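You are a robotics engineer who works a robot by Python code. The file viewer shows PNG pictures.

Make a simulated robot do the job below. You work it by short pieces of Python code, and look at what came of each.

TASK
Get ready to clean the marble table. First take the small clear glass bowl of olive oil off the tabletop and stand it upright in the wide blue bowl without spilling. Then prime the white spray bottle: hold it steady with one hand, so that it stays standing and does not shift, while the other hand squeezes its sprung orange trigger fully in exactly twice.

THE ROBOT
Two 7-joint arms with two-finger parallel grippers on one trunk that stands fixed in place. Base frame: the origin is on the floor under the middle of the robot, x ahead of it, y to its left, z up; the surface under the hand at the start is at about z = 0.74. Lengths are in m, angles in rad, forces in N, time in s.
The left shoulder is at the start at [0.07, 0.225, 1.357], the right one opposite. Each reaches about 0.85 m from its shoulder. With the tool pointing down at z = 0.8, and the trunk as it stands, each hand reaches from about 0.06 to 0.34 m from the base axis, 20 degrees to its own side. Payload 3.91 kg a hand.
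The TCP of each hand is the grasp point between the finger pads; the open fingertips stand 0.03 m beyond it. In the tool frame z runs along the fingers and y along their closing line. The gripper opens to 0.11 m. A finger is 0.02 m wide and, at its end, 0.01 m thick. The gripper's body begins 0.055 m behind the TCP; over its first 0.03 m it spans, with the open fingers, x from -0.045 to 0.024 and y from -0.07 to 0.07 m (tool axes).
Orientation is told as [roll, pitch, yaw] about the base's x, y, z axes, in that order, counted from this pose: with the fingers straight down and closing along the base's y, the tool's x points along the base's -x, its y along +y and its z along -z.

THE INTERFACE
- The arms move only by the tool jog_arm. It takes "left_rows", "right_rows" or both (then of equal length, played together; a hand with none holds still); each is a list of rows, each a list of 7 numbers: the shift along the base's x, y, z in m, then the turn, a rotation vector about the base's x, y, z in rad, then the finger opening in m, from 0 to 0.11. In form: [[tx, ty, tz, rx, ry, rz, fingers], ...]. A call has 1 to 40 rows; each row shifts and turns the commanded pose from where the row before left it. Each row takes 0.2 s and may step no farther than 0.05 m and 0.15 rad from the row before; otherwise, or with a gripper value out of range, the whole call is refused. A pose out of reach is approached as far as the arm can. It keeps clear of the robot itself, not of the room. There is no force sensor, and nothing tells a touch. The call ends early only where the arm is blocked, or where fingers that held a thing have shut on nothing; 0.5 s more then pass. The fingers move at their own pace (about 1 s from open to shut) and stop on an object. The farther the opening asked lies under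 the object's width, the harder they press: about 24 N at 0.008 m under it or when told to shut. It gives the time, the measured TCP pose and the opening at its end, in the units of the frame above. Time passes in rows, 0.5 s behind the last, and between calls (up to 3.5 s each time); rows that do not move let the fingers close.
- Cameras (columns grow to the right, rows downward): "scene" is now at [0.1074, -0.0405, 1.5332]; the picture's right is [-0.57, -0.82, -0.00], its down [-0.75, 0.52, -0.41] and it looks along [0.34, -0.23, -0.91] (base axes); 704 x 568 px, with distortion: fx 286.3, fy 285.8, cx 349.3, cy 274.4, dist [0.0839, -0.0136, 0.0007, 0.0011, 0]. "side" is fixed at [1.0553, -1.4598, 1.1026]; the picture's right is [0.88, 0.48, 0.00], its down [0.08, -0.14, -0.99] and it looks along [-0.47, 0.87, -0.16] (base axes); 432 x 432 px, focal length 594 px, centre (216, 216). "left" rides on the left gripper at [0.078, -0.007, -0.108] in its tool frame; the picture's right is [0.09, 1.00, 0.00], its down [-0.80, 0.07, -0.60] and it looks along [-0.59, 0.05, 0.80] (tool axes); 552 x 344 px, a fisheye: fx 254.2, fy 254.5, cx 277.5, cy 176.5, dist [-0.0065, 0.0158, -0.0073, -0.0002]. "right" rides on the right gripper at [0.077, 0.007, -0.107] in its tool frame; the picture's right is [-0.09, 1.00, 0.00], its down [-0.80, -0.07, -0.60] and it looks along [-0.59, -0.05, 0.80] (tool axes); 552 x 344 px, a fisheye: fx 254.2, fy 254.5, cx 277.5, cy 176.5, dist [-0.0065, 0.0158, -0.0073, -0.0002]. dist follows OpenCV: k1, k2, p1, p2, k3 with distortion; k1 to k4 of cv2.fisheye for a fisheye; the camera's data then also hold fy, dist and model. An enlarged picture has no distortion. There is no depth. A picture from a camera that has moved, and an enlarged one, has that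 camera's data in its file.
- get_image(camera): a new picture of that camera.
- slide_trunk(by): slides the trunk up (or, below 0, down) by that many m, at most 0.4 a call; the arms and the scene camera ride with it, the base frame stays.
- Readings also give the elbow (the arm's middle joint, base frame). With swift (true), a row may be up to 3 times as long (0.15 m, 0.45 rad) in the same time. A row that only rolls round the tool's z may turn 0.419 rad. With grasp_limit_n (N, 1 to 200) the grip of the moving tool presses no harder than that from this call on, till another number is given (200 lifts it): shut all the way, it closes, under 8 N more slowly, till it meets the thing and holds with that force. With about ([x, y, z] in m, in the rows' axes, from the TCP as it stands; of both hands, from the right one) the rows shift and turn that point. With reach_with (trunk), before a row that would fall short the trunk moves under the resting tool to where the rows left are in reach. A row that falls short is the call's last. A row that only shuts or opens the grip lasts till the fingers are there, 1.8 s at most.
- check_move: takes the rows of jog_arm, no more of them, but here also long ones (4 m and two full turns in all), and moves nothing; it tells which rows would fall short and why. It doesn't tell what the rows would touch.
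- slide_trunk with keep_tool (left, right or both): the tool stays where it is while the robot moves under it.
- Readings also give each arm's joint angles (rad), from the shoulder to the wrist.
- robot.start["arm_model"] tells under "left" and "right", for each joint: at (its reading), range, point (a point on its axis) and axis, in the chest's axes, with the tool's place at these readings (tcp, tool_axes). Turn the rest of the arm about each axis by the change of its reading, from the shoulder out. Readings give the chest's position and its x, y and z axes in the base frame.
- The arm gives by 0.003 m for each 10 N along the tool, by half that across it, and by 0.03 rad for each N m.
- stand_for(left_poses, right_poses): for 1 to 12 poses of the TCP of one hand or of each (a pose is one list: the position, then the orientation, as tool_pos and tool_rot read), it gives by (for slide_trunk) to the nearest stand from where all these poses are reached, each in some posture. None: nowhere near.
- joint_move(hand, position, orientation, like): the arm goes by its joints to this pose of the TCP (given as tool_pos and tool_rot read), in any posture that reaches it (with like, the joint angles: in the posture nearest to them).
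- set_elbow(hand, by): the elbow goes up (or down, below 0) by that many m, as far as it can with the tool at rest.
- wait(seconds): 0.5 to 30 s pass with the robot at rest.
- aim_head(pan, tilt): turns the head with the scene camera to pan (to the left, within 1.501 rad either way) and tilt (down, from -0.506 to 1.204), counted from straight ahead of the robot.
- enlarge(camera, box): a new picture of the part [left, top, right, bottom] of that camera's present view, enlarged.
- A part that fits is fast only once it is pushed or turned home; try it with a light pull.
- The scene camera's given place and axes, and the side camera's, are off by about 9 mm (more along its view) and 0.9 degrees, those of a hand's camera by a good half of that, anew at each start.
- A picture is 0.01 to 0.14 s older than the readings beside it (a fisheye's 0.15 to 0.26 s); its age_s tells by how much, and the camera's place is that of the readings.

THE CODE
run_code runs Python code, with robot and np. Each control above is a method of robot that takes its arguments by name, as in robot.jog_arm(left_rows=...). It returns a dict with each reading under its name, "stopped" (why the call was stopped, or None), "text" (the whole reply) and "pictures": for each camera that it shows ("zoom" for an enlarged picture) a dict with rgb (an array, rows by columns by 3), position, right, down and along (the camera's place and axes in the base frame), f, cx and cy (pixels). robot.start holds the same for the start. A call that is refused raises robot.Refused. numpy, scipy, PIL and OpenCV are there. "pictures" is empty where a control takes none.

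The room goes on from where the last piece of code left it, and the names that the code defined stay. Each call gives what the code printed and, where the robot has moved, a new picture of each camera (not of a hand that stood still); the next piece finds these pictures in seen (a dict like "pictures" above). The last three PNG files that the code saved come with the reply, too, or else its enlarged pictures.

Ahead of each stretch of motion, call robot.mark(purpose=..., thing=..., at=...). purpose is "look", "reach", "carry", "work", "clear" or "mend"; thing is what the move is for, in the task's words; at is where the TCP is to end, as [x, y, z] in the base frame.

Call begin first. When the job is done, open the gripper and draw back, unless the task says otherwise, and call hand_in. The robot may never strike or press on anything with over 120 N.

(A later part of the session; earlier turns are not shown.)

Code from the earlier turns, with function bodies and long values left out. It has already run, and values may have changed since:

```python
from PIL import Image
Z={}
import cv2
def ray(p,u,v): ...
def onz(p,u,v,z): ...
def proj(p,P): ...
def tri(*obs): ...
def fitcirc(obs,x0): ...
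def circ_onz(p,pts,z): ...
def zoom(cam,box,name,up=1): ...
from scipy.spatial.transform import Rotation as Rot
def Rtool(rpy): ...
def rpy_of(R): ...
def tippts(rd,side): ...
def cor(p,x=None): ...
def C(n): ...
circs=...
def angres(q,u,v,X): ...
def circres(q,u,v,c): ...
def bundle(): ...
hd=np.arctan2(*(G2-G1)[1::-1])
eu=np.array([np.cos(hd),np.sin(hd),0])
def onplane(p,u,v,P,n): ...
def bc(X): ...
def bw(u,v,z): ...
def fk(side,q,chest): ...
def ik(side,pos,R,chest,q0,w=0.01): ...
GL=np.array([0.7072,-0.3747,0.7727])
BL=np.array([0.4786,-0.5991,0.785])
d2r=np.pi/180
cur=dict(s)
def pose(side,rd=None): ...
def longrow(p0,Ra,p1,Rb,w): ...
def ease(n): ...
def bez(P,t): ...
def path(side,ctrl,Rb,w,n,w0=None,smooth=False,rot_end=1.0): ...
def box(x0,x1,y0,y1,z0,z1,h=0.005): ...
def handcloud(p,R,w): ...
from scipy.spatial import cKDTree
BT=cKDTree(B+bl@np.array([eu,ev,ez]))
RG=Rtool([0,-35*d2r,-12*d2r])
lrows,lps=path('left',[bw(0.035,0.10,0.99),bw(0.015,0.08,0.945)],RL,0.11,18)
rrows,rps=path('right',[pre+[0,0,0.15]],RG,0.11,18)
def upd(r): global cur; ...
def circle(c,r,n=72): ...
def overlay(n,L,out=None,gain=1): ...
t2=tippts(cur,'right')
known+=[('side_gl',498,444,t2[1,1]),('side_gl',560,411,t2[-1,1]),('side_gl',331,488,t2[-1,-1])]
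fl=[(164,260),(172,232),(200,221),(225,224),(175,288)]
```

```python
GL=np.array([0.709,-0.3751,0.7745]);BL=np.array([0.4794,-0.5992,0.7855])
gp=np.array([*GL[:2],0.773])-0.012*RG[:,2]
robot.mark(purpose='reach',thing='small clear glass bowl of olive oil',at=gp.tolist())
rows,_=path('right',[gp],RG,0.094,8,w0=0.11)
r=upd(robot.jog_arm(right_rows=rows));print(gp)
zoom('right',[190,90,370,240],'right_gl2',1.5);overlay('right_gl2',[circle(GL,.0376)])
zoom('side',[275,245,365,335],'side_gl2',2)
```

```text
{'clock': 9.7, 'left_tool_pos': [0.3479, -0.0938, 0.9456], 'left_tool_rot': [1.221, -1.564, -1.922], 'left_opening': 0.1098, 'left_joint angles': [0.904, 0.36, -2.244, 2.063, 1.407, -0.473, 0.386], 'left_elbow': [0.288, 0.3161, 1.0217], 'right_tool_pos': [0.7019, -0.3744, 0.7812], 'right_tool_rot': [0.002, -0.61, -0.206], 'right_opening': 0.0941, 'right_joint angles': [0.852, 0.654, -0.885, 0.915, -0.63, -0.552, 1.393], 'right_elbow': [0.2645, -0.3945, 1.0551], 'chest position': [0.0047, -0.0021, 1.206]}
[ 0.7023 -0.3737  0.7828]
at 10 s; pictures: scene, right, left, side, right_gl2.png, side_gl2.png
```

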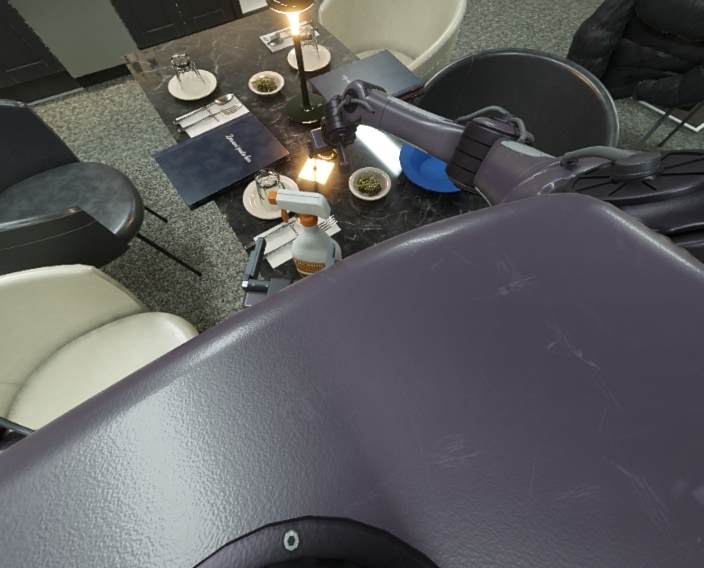

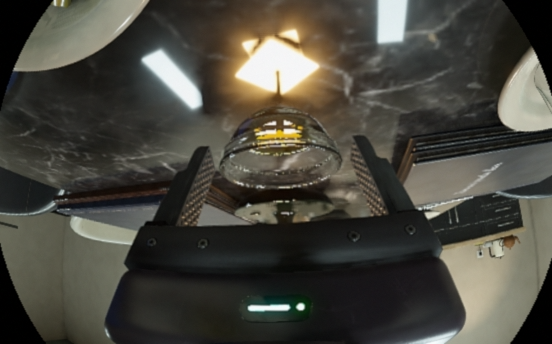

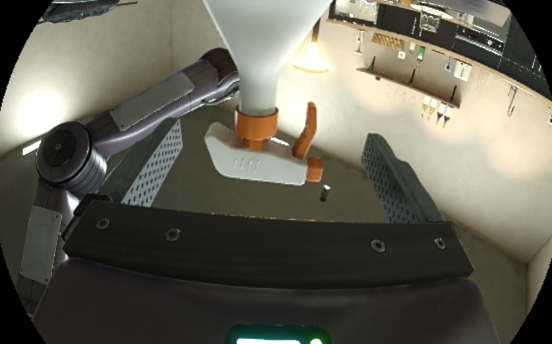

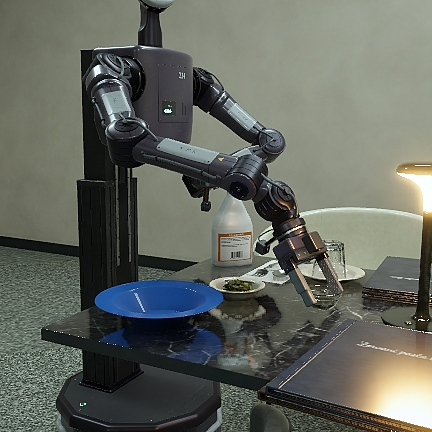

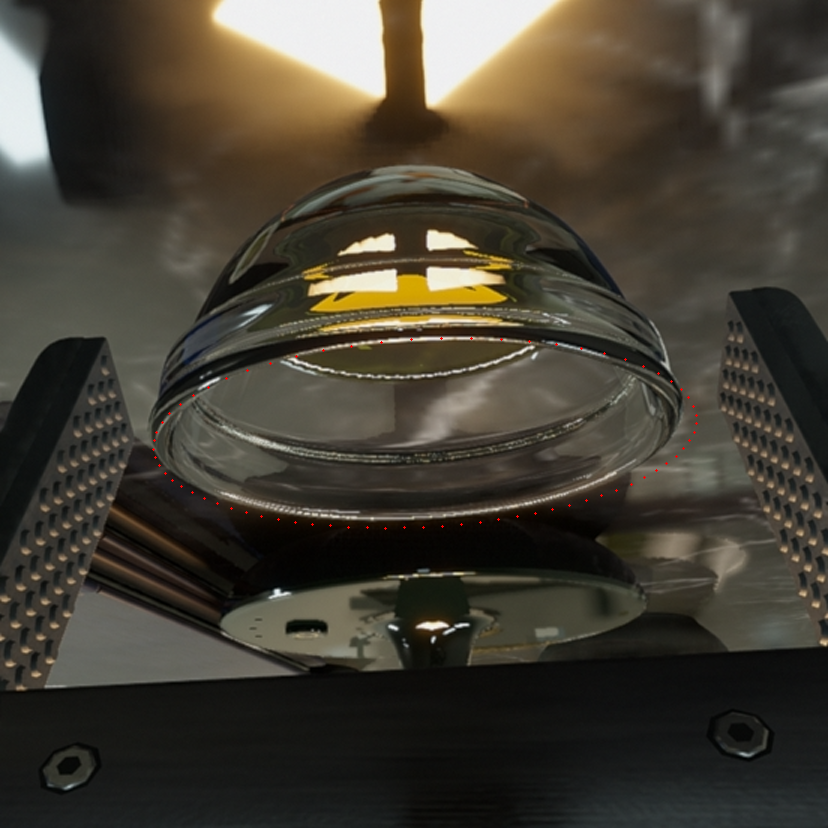

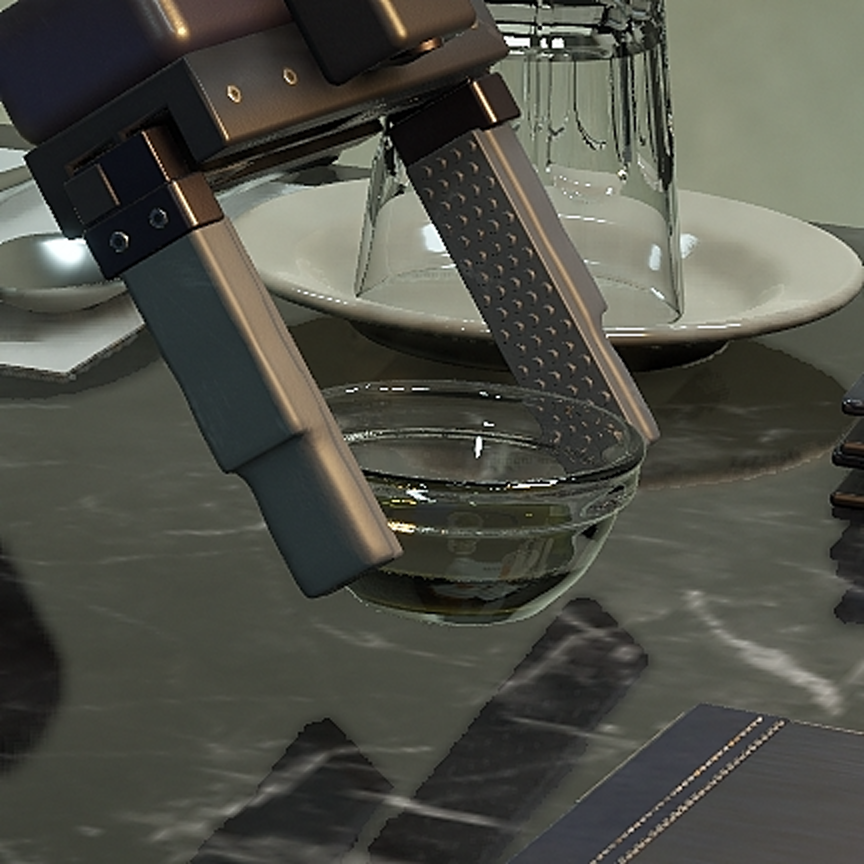

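```python
r=upd(robot.jog_arm(right_rows=[[0,0,0,0,0,0,0.0]],grasp_limit_n=14))
zoom('right',[190,90,370,240],'right_gl3',1.5);overlay('right_gl3',[circle(GL,.0376)])
zoom('side',[275,245,365,335],'side_gl3',2)
```

```text
{'clock': 10.8, 'left_tool_pos': [0.3483, -0.0938, 0.9455], 'left_tool_rot': [1.182, -1.564, -1.885], 'left_opening': 0.1098, 'left_joint angles': [0.904, 0.36, -2.244, 2.063, 1.407, -0.473, 0.386], 'left_elbow': [0.288, 0.3161, 1.0217], 'right_tool_pos': [0.7027, -0.3738, 0.7817], 'right_tool_rot': [0.0, -0.611, -0.207], 'right_opening': 0.0743, 'right_joint angles': [0.852, 0.653, -0.885, 0.915, -0.627, -0.555, 1.393], 'right_elbow': [0.2645, -0.3945, 1.0551], 'chest position': [0.0049, -0.0022, 1.206]}
at 11 s; pictures: scene, right, side, right_gl3.png, side_gl3.png
```

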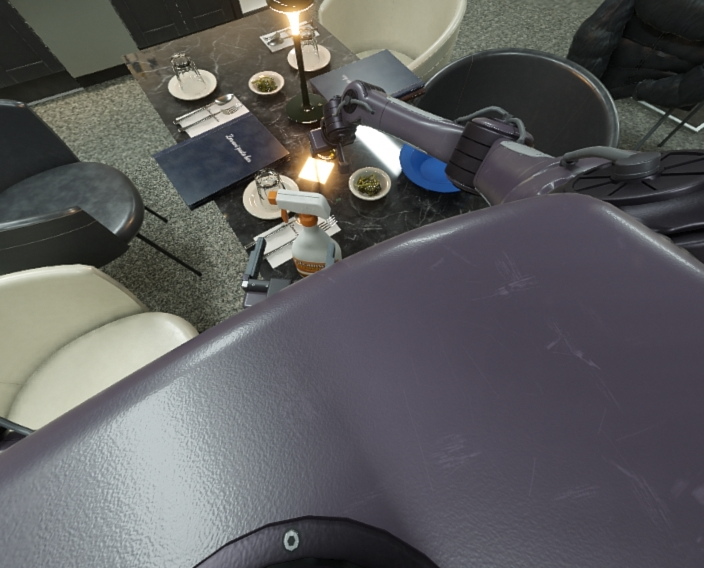

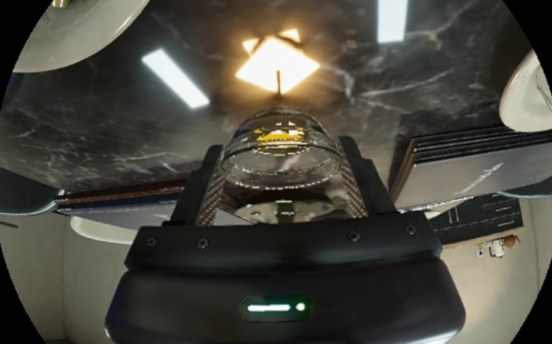

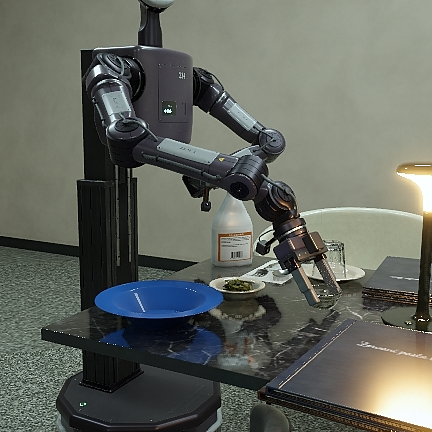

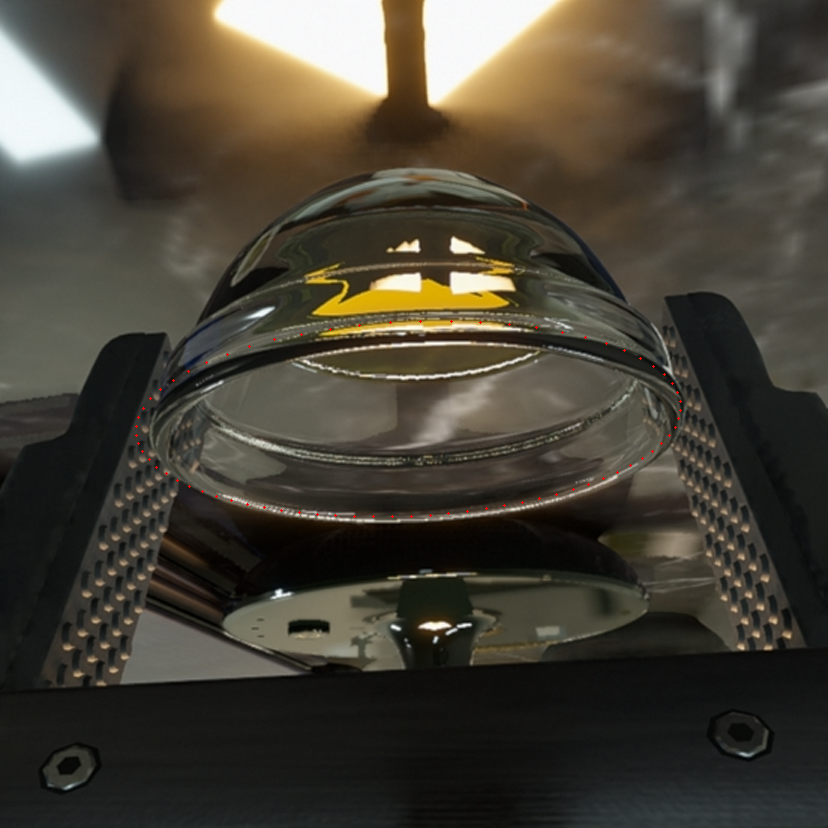

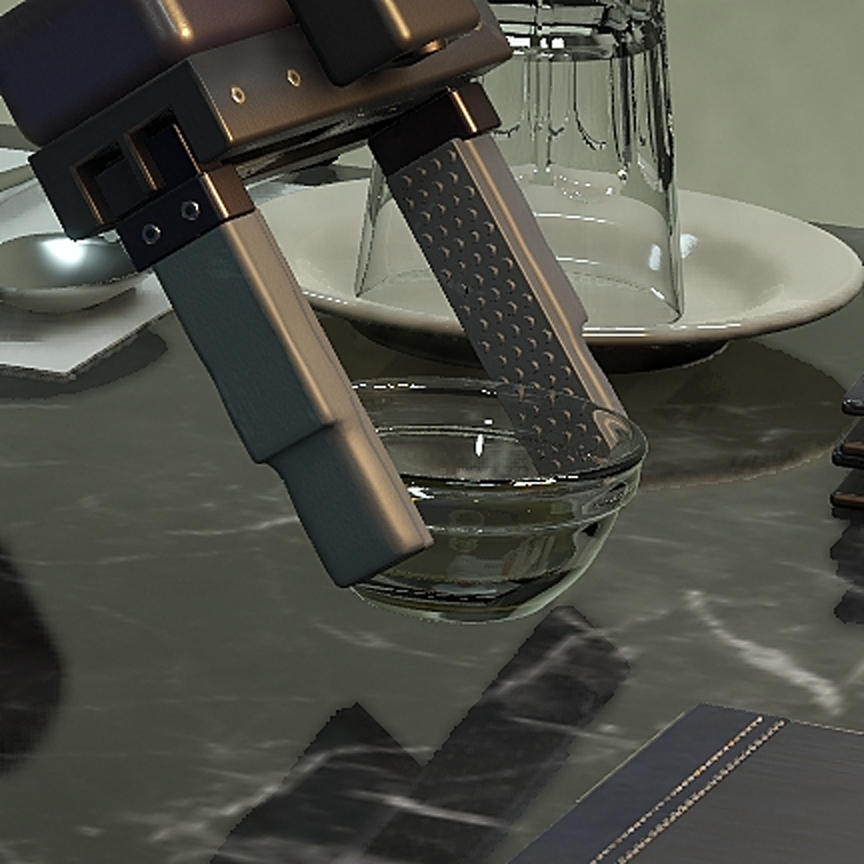

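```python
pg,_=pose('right');off=pg-GL
place=np.array([BL[0]+off[0],BL[1]+off[1],pg[2]+0.0055])
up=np.array([0,0,1.])
rows,ps=path('right',[pg+0.09*up,pg+0.11*up,place+0.11*up,place+0.08*up,place+0.02*up],RG,0.0,30,smooth=True)
for p,_ in ps[::2]:
    c=p-off;print(np.hypot(*(c-BL)[:2]).round(3),(c[2]-0.034).round(3),end=' | ')
ck=robot.check_move(right_rows=rows+[[0,0,-0.022,0,0,0,0]])['text'];print(ck)
if ck.startswith('every'):
    robot.mark(purpose='carry',thing='small clear glass bowl of olive oil',at=place.tolist())
    r=upd(robot.jog_arm(right_rows=rows))
    zoom('right',[190,90,370,240],'right_gl4',1.5);overlay('right_gl4',[circle(pose('right')[0]-off,.0376),circle([*BL[:2],.746],.0495)])
    zoom('side',[110,235,210,335],'side_gl4',2)
```

```text
0.321 0.74 | 0.321 0.742 | 0.321 0.749 | 0.32 0.764 | 0.316 0.786 | 0.3 0.809 | 0.261 0.827 | 0.198 0.838 | 0.123 0.838 | 0.06 0.83 | 0.021 0.815 | 0.005 0.798 | 0.001 0.782 | 0.0 0.772 | 0.0 0.767 | 0.0 0.766 | every row is in reach
{'clock': 17.2, 'left_tool_pos': [0.3481, -0.0938, 0.9455], 'left_tool_rot': [1.189, -1.565, -1.894], 'left_opening': 0.1098, 'left_joint angles': [0.906, 0.363, -2.244, 2.061, 1.405, -0.471, 0.394], 'left_elbow': [0.2887, 0.317, 1.0216], 'right_tool_pos': [0.4735, -0.5988, 0.8073], 'right_tool_rot': [0.001, -0.609, -0.209], 'right_opening': 0.0739, 'right_joint angles': [0.216, 1.539, -0.812, 1.463, -0.368, -0.049, 1.689], 'right_elbow': [0.0892, -0.5256, 1.1863], 'chest position': [0.004, -0.0031, 1.2076]}
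at 17 s; pictures: scene, right, side, right_gl4.png, side_gl4.png
```

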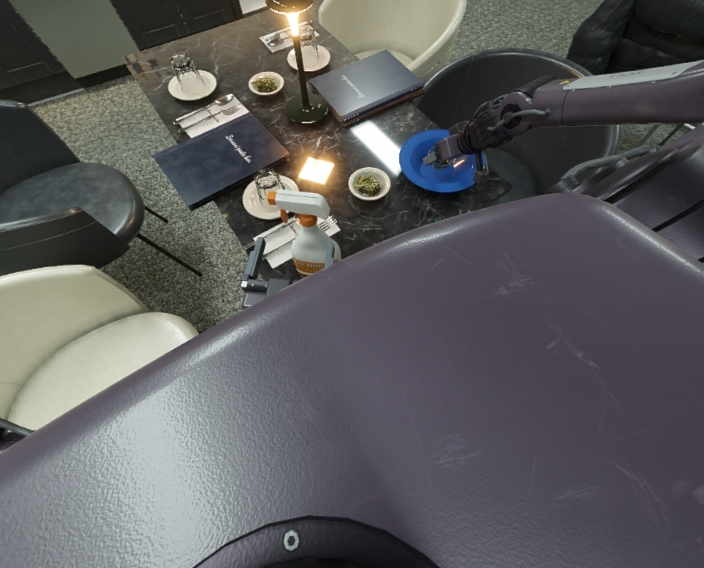

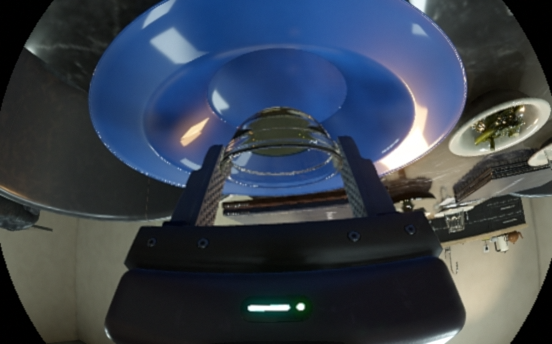

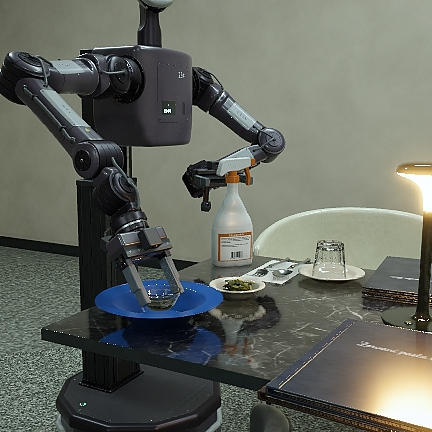

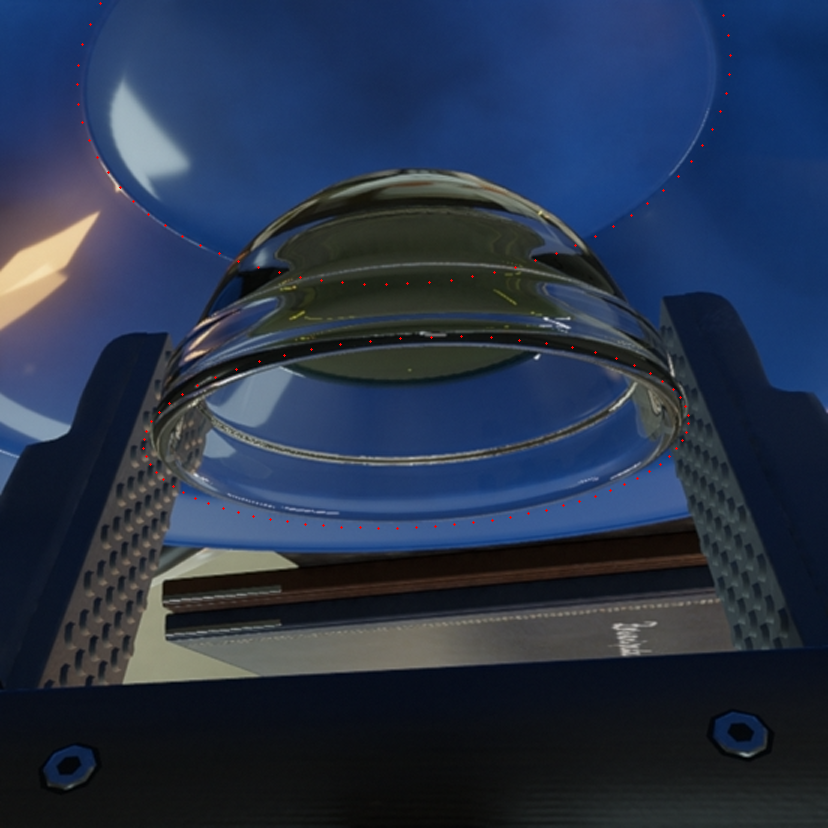

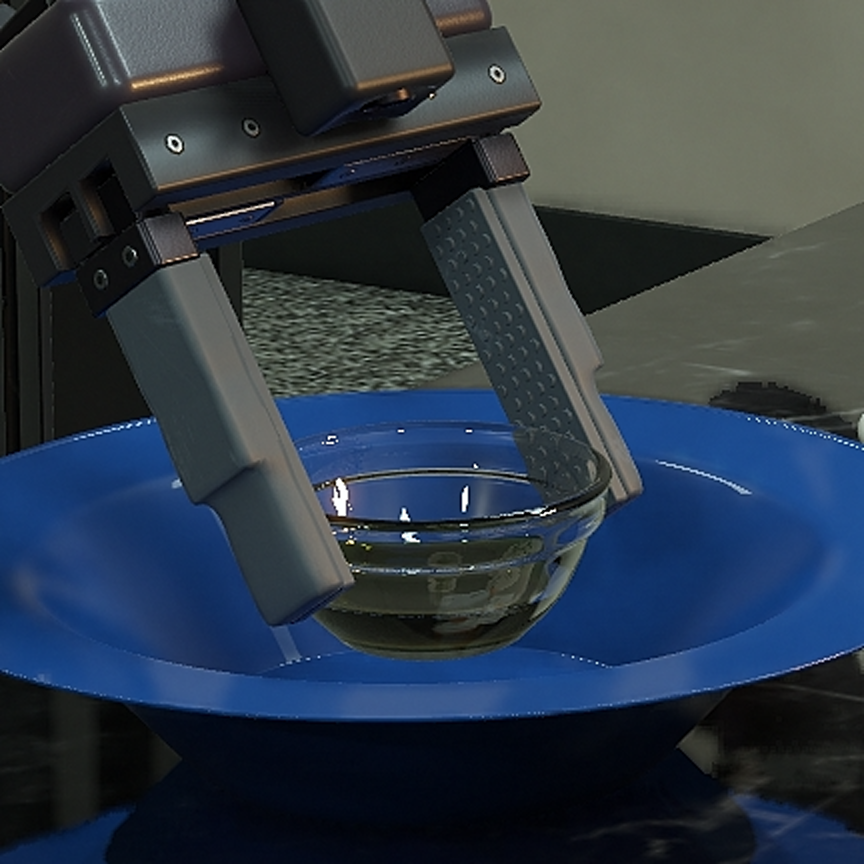

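```python
rows,ps=path('right',[place-[0,0,0.001]],RG,0.0,7,smooth=True)
r=upd(robot.jog_arm(right_rows=rows))
zoom('right',[190,90,370,240],'right_gl5',1.5)
zoom('side',[110,235,210,335],'side_gl5',2)
```

```text
{'clock': 18.8, 'left_tool_pos': [0.3479, -0.0933, 0.9456], 'left_tool_rot': [1.315, -1.566, -2.018], 'left_opening': 0.1098, 'left_joint angles': [0.906, 0.363, -2.244, 2.059, 1.405, -0.471, 0.394], 'left_elbow': [0.2887, 0.317, 1.0216], 'right_tool_pos': [0.4715, -0.5968, 0.7886], 'right_tool_rot': [-0.004, -0.618, -0.217], 'right_opening': 0.0739, 'right_joint angles': [0.204, 1.489, -0.82, 1.426, -0.333, -0.066, 1.667], 'right_elbow': [0.0913, -0.5216, 1.171], 'chest position': [0.0034, -0.002, 1.2075]}
at 19 s; pictures: scene, right, left, side, right_gl5.png, side_gl5.png
```

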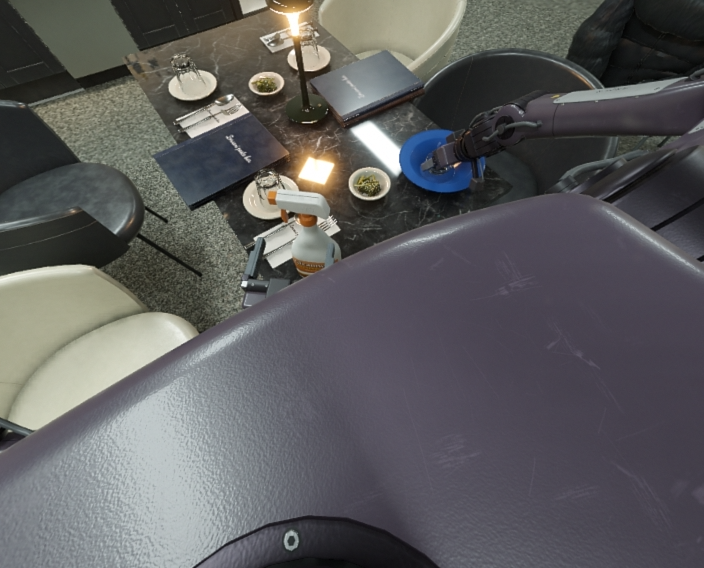

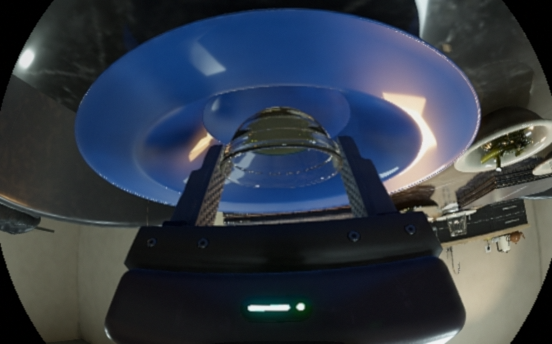

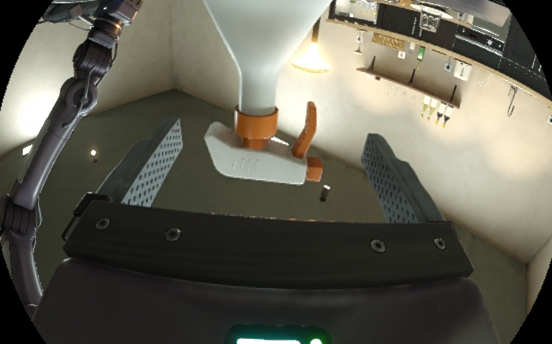

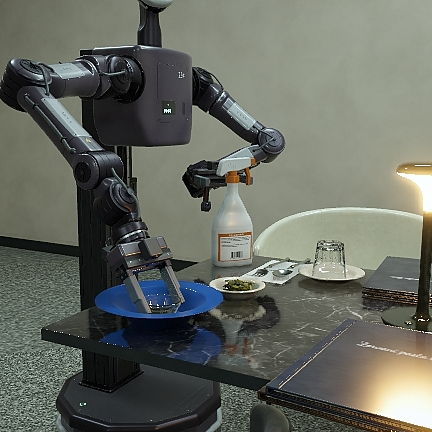

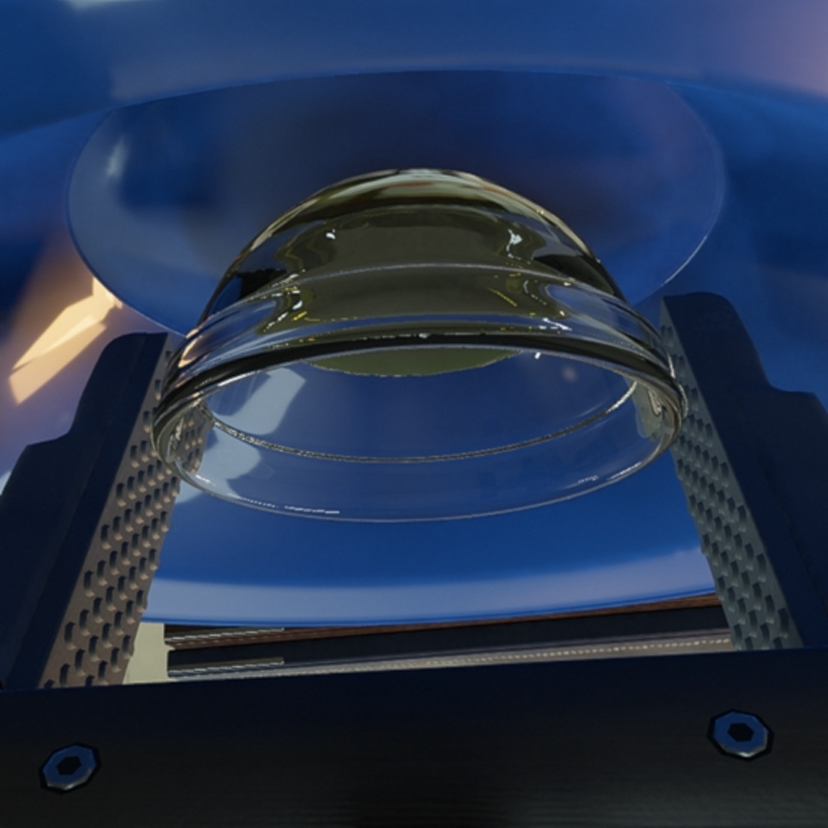

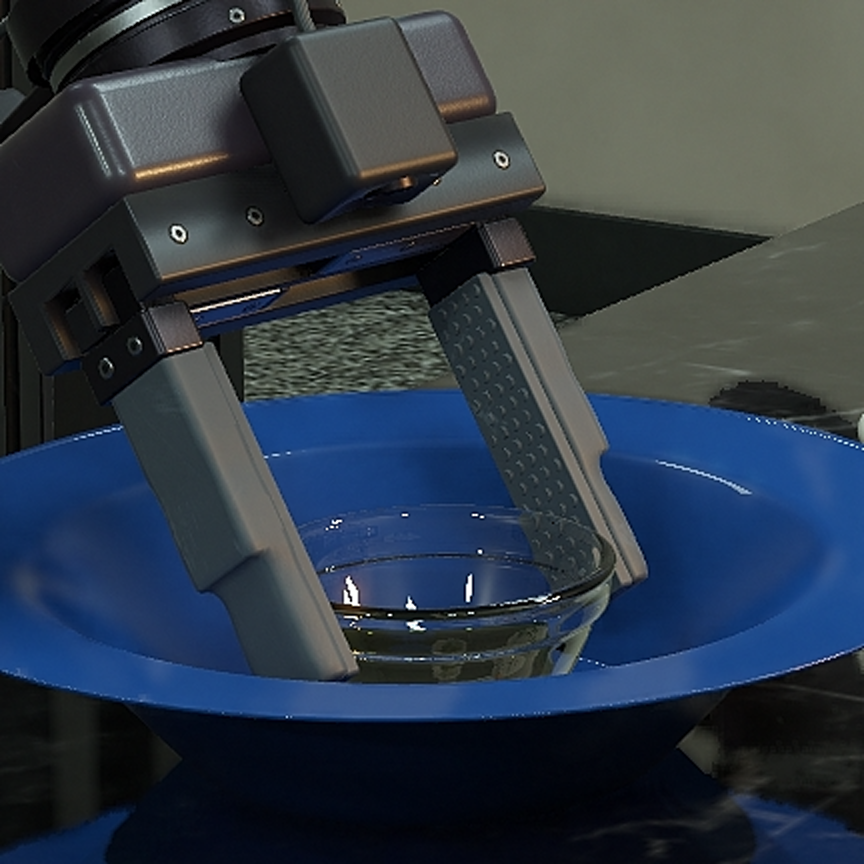

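```python
RH=Rtool([0,-70*d2r,hd]);hold=bw(-0.015,0,0.815);preh=hold-0.095*RH[:,2]
p0,_=pose('right');lift=p0+np.array([-0.018,0.004,0.06])
r1,_=path('right',[p0+[0,0,0.03],lift],RG,0.088,6)
sv=dict(cur);cur['right_tool_pos']=lift;cur['right_tool_rot']=rpy_of(RG)
r2,ps=path('right',[lift+[-0.05,0.02,0.04],preh-0.12*RH[:,2],preh],RH,0.09,18)
cur=sv
LT=cKDTree(handcloud(*pose('left'),.11))
OT=cKDTree(np.vstack([circle(BL,r_) for r_ in (.08,.09,.1,.114,.038)]+[circle([.537,-.402,.775],r_) for r_ in (0.01,.03,.057)]))
for p,R in ps+[(hold,RH)]:
    H=handcloud(p,R,.09);print(p.round(3),[round(float(T.query(H)[0].min()),3) for T in (BT,LT,OT)],H[:,2].min().round(3))
ck=robot.check_move(right_rows=r1+r2+[longrow(preh,RH,hold,RH,.09)])['text'];print(ck)
robot.mark(purpose='clear',thing='small clear glass bowl of olive oil',at=lift.tolist())
r=upd(robot.jog_arm(right_rows=[[0,0,0,0,0,0,0.088]]+r1))
zoom('side',[110,235,210,335],'side_gl6',2)
```

```text
[ 0.453 -0.593  0.849] [0.301, 0.351, 0.034] 0.818
[ 0.45  -0.591  0.852] [0.301, 0.35, 0.037] 0.821
[ 0.443 -0.587  0.855] [0.298, 0.347, 0.04] 0.824
[ 0.435 -0.579  0.86 ] [0.294, 0.342, 0.044] 0.829
[ 0.424 -0.567  0.865] [0.286, 0.335, 0.049] 0.833
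[ 0.41  -0.55   0.869] [0.275, 0.323, 0.054] 0.837
[ 0.395 -0.529  0.873] [0.254, 0.305, 0.057] 0.841
[ 0.379 -0.502  0.876] [0.228, 0.28, 0.059] 0.844
[ 0.363 -0.472  0.878] [0.198, 0.251, 0.061] 0.846
[ 0.348 -0.44   0.878] [0.168, 0.222, 0.073] 0.848
[ 0.334 -0.406  0.878] [0.14, 0.191, 0.095] 0.848
[ 0.324 -0.373  0.876] [0.118, 0.16, 0.123] 0.847
[ 0.317 -0.341  0.873] [0.101, 0.134, 0.138] 0.839
[ 0.314 -0.313  0.869] [0.084, 0.114, 0.143] 0.829
[ 0.314 -0.289  0.864] [0.068, 0.101, 0.149] 0.82
[ 0.317 -0.269  0.859] [0.054, 0.093, 0.154] 0.811
[ 0.323 -0.254  0.855] [0.041, 0.091, 0.157] 0.803
[ 0.328 -0.243  0.851] [0.032, 0.09, 0.158] 0.797
[ 0.333 -0.237  0.847] [0.026, 0.089, 0.157] 0.792
[ 0.391 -0.168  0.815] [0.011, 0.053, 0.142] 0.76
every row is in reach
{'clock': 21.4, 'left_tool_pos': [0.3481, -0.0938, 0.9454], 'left_tool_rot': [1.187, -1.565, -1.891], 'left_opening': 0.1098, 'left_joint angles': [0.906, 0.361, -2.244, 2.059, 1.403, -0.471, 0.394], 'left_elbow': [0.2882, 0.3145, 1.0195], 'right_tool_pos': [0.4548, -0.5923, 0.8454], 'right_tool_rot': [0.004, -0.608, -0.21], 'right_opening': 0.0881, 'right_joint angles': [0.192, 1.71, -0.846, 1.613, -0.321, -0.03, 1.812], 'right_elbow': [0.0764, -0.5239, 1.2364], 'chest position': [0.003, -0.004, 1.2073]}
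at 21 s; pictures: scene, right, left, side, side_gl6.png
```

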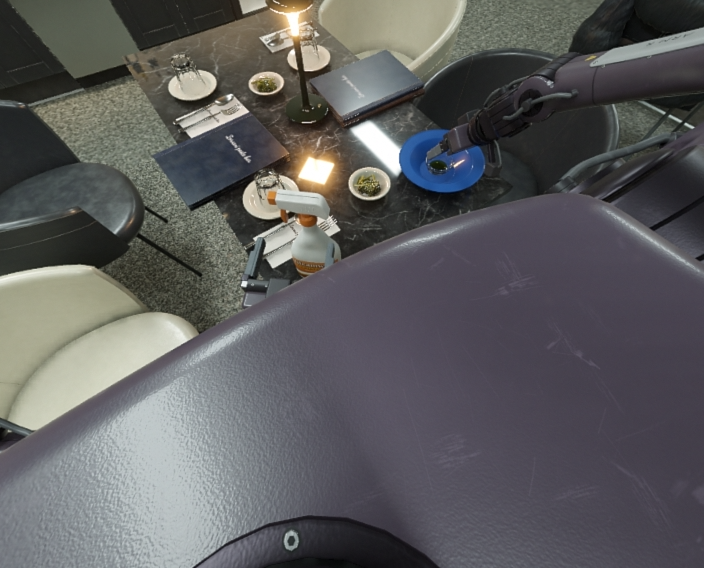

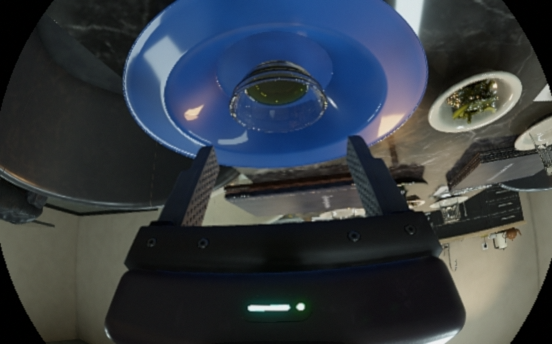

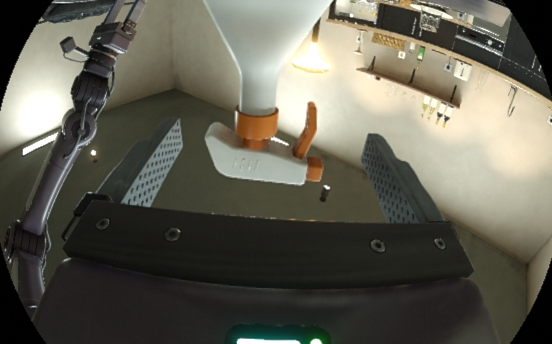

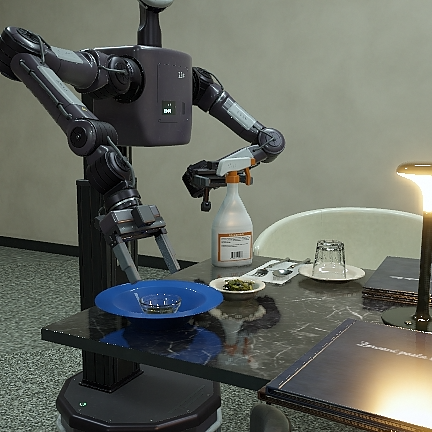

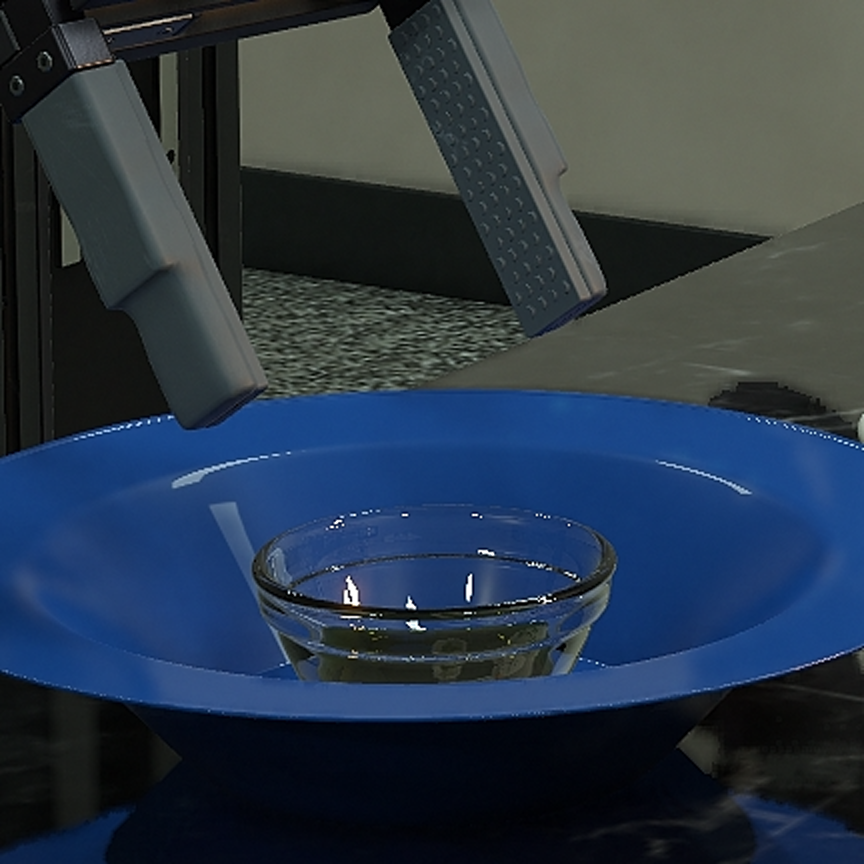

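```python
zoom('side',[195,150,275,270],'side_ref',2.5);zoom('scene',[255,180,355,285],'scene_ref',1.3)
robot.mark(purpose='reach',thing='white spray bottle',at=hold.tolist())
r2,ps=path('right',[lift+[-0.05,0.02,0.04],preh-0.12*RH[:,2],preh],RH,0.088,18)
r=upd(robot.jog_arm(right_rows=r2));print(preh,bc(pose('right')[0]))
def sect(z,a=.0525,b=.028,n=3):
    t=np.linspace(0,2*np.pi,100);return np.array([bw(a*np.sign(np.cos(x))*abs(np.cos(x))**(2/n),b*np.sign(np.sin(x))*abs(np.sin(x))**(2/n),z) for x in t])
def model(): return [sect(.75),sect(.835),circle(bw(0,0,.9467),.0165,40),circle(bw(0,0,.965),.0165,40),np.array([bw(.0434,v,.940) for v in np.linspace(-.006,.006,7)]+[bw(.0465,v,.962) for v in np.linspace(-.006,.006,7)]+[bw(-.0354,v,.9648) for v in np.linspace(-.012,.012,9)])]
zoom('right',[150,10,410,240],'right_b',1.6);overlay('right_b',model())
zoom('left',[185,70,345,210],'left_b',1.6);overlay('left_b',model())
overlay('scene_ref',model())
```

```text
{'clock': 25.3, 'left_tool_pos': [0.3481, -0.0938, 0.9455], 'left_tool_rot': [1.172, -1.565, -1.874], 'left_opening': 0.1098, 'left_joint angles': [0.906, 0.361, -2.243, 2.059, 1.403, -0.473, 0.394], 'left_elbow': [0.2879, 0.3162, 1.0193], 'right_tool_pos': [0.3324, -0.2365, 0.8486], 'right_tool_rot': [-0.012, -1.225, 0.885], 'right_opening': 0.0881, 'right_joint angles': [0.124, 1.609, -1.347, 2.114, 0.518, 0.384, 0.838], 'right_elbow': [0.0772, -0.5256, 1.1991], 'chest position': [0.0026, -0.0022, 1.2072]}
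[ 0.3334 -0.2366  0.8475] [-0.1048  0.0009  0.8486]
at 25 s; pictures: scene, right, side, right_b.png, left_b.png, scene_ref.png
```

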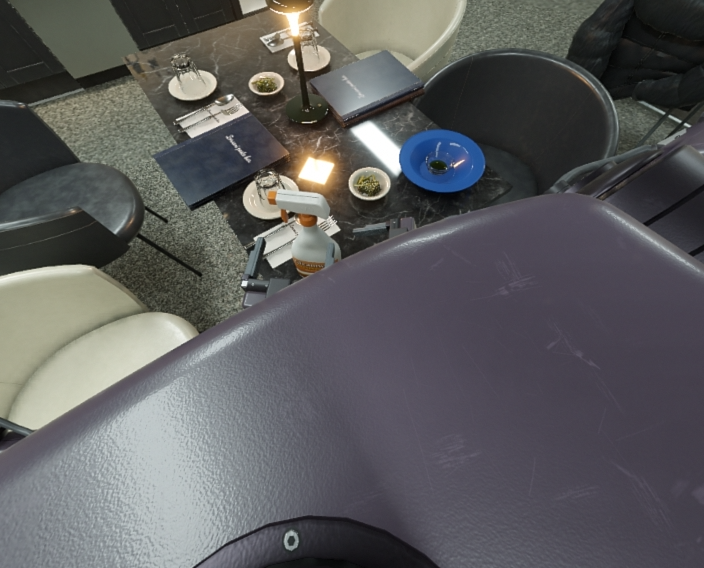

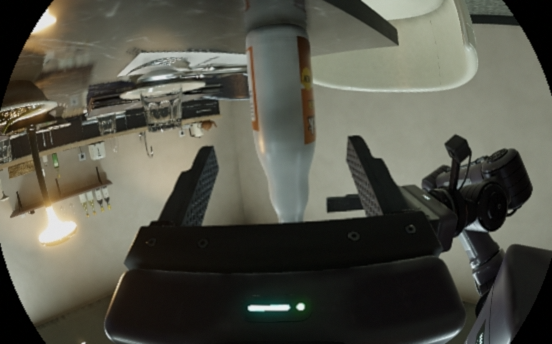

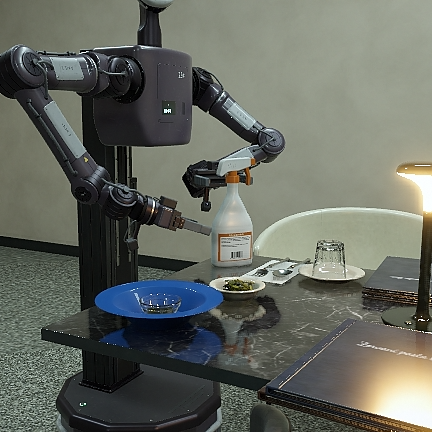

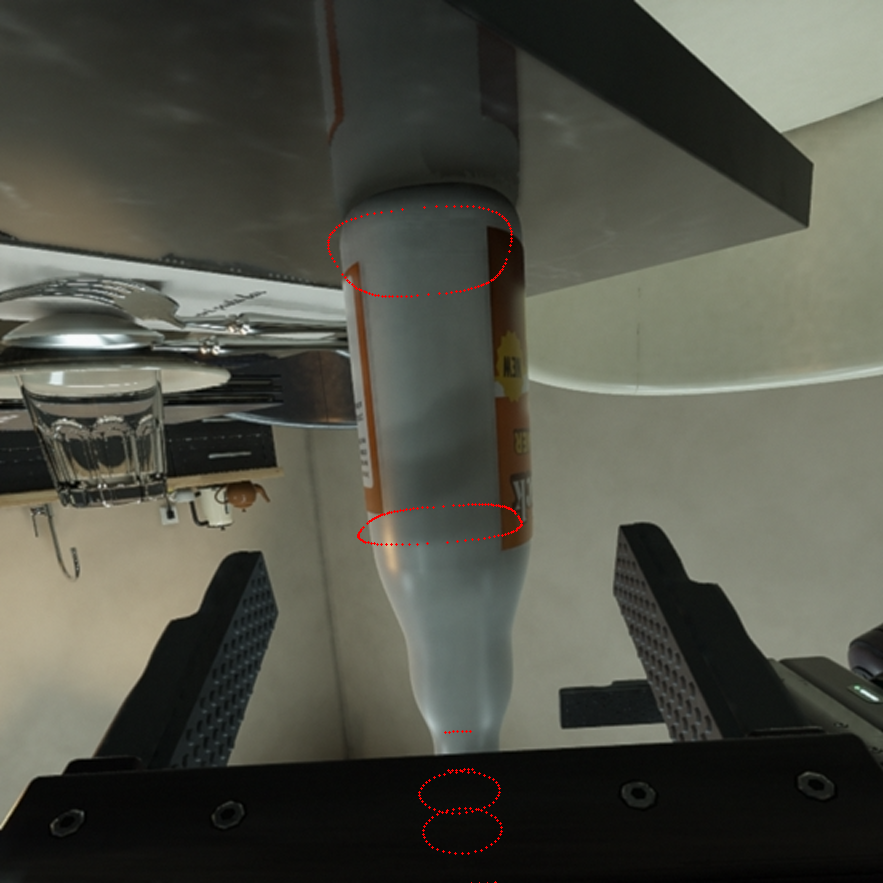

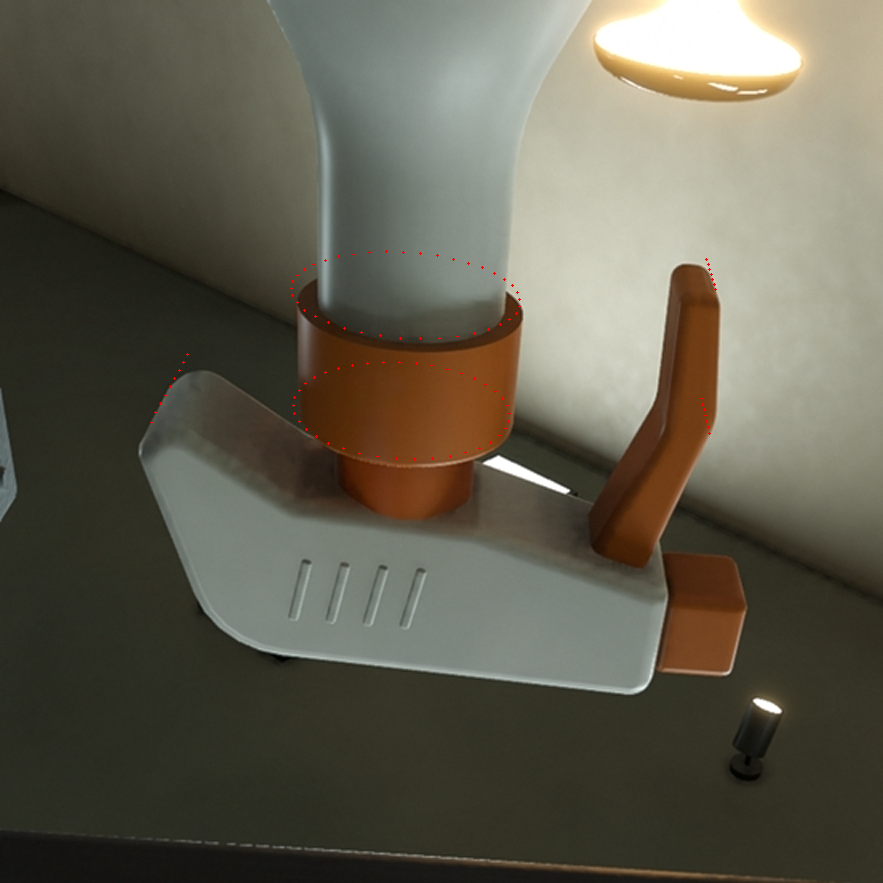

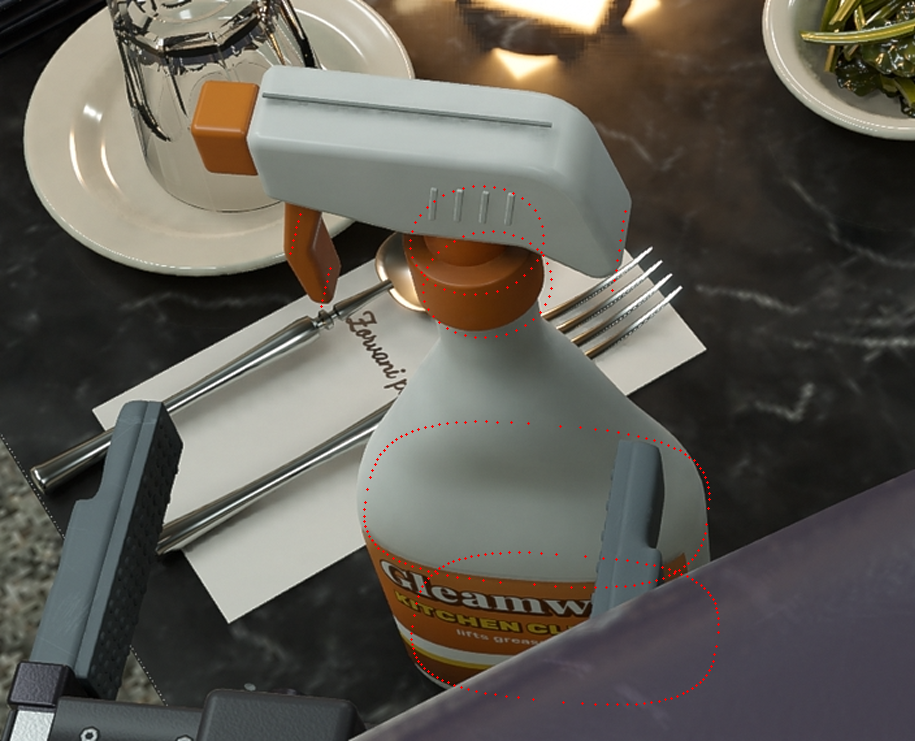

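```python
q=C('right_b');p,R=pose('right')
E=[onplane(q,u,v,bw(-0.045,0,0),eu) for u,v in [(358,262),(383,511),(487,227),(501,550)]]
print([bc(e) for e in E]);print('in tool',[(R.T@(e-p))[1].round(4) for e in E])
E2=[onplane(q,u,v,bw(-0.01,0,0),eu) for u,v in [(345,290),(366,505),(525,270),(533,500)]]
print([bc(e) for e in E2]);print(Rot.from_matrix(R@RH.T).as_rotvec())
hold=bw(-0.0145,0.0025,0.815)
robot.mark(purpose='reach',thing='white spray bottle',at=hold.tolist())
rows,_=path('right',[hold],None,0.078,8,w0=0.088)
r=upd(robot.jog_arm(right_rows=rows));print(bc(pose('right')[0]))
zoom('right',[150,10,410,240],'right_b2',1.6);overlay('right_b2',model(),gain=1.4)
zoom('side',[140,150,280,290],'side_h',2)
```

```text
[array([-0.045 , -0.0162,  0.7592]), array([-0.045 , -0.0157,  0.8257]), array([-0.045 ,  0.0188,  0.7537]), array([-0.045 ,  0.0188,  0.8398])]
in tool [np.float64(-0.0166), np.float64(-0.0164), np.float64(0.0184), np.float64(0.0181)]
[array([-0.01  , -0.0252,  0.7585]), array([-0.01  , -0.0254,  0.8267]), array([-0.01  ,  0.0324,  0.7574]), array([-0.01  ,  0.0328,  0.8291])]
[-0.0001 -0.0052 -0.0014]
{'clock': 27.6, 'left_tool_pos': [0.348, -0.0938, 0.9455], 'left_tool_rot': [1.194, -1.565, -1.895], 'left_opening': 0.1098, 'left_joint angles': [0.906, 0.36, -2.243, 2.058, 1.403, -0.473, 0.394], 'left_elbow': [0.2879, 0.3162, 1.0193], 'right_tool_pos': [0.39, -0.1662, 0.8144], 'right_tool_rot': [0.007, -1.219, 0.872], 'right_opening': 0.0782, 'right_joint angles': [0.222, 1.307, -1.265, 2.002, 0.305, 0.206, 0.787], 'right_elbow': [0.0956, -0.5106, 1.1156], 'chest position': [0.0027, -0.0019, 1.2072]}
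[-0.014   0.0017  0.8144]
at 28 s; pictures: scene, right, side, right_b2.png, side_h.png
```

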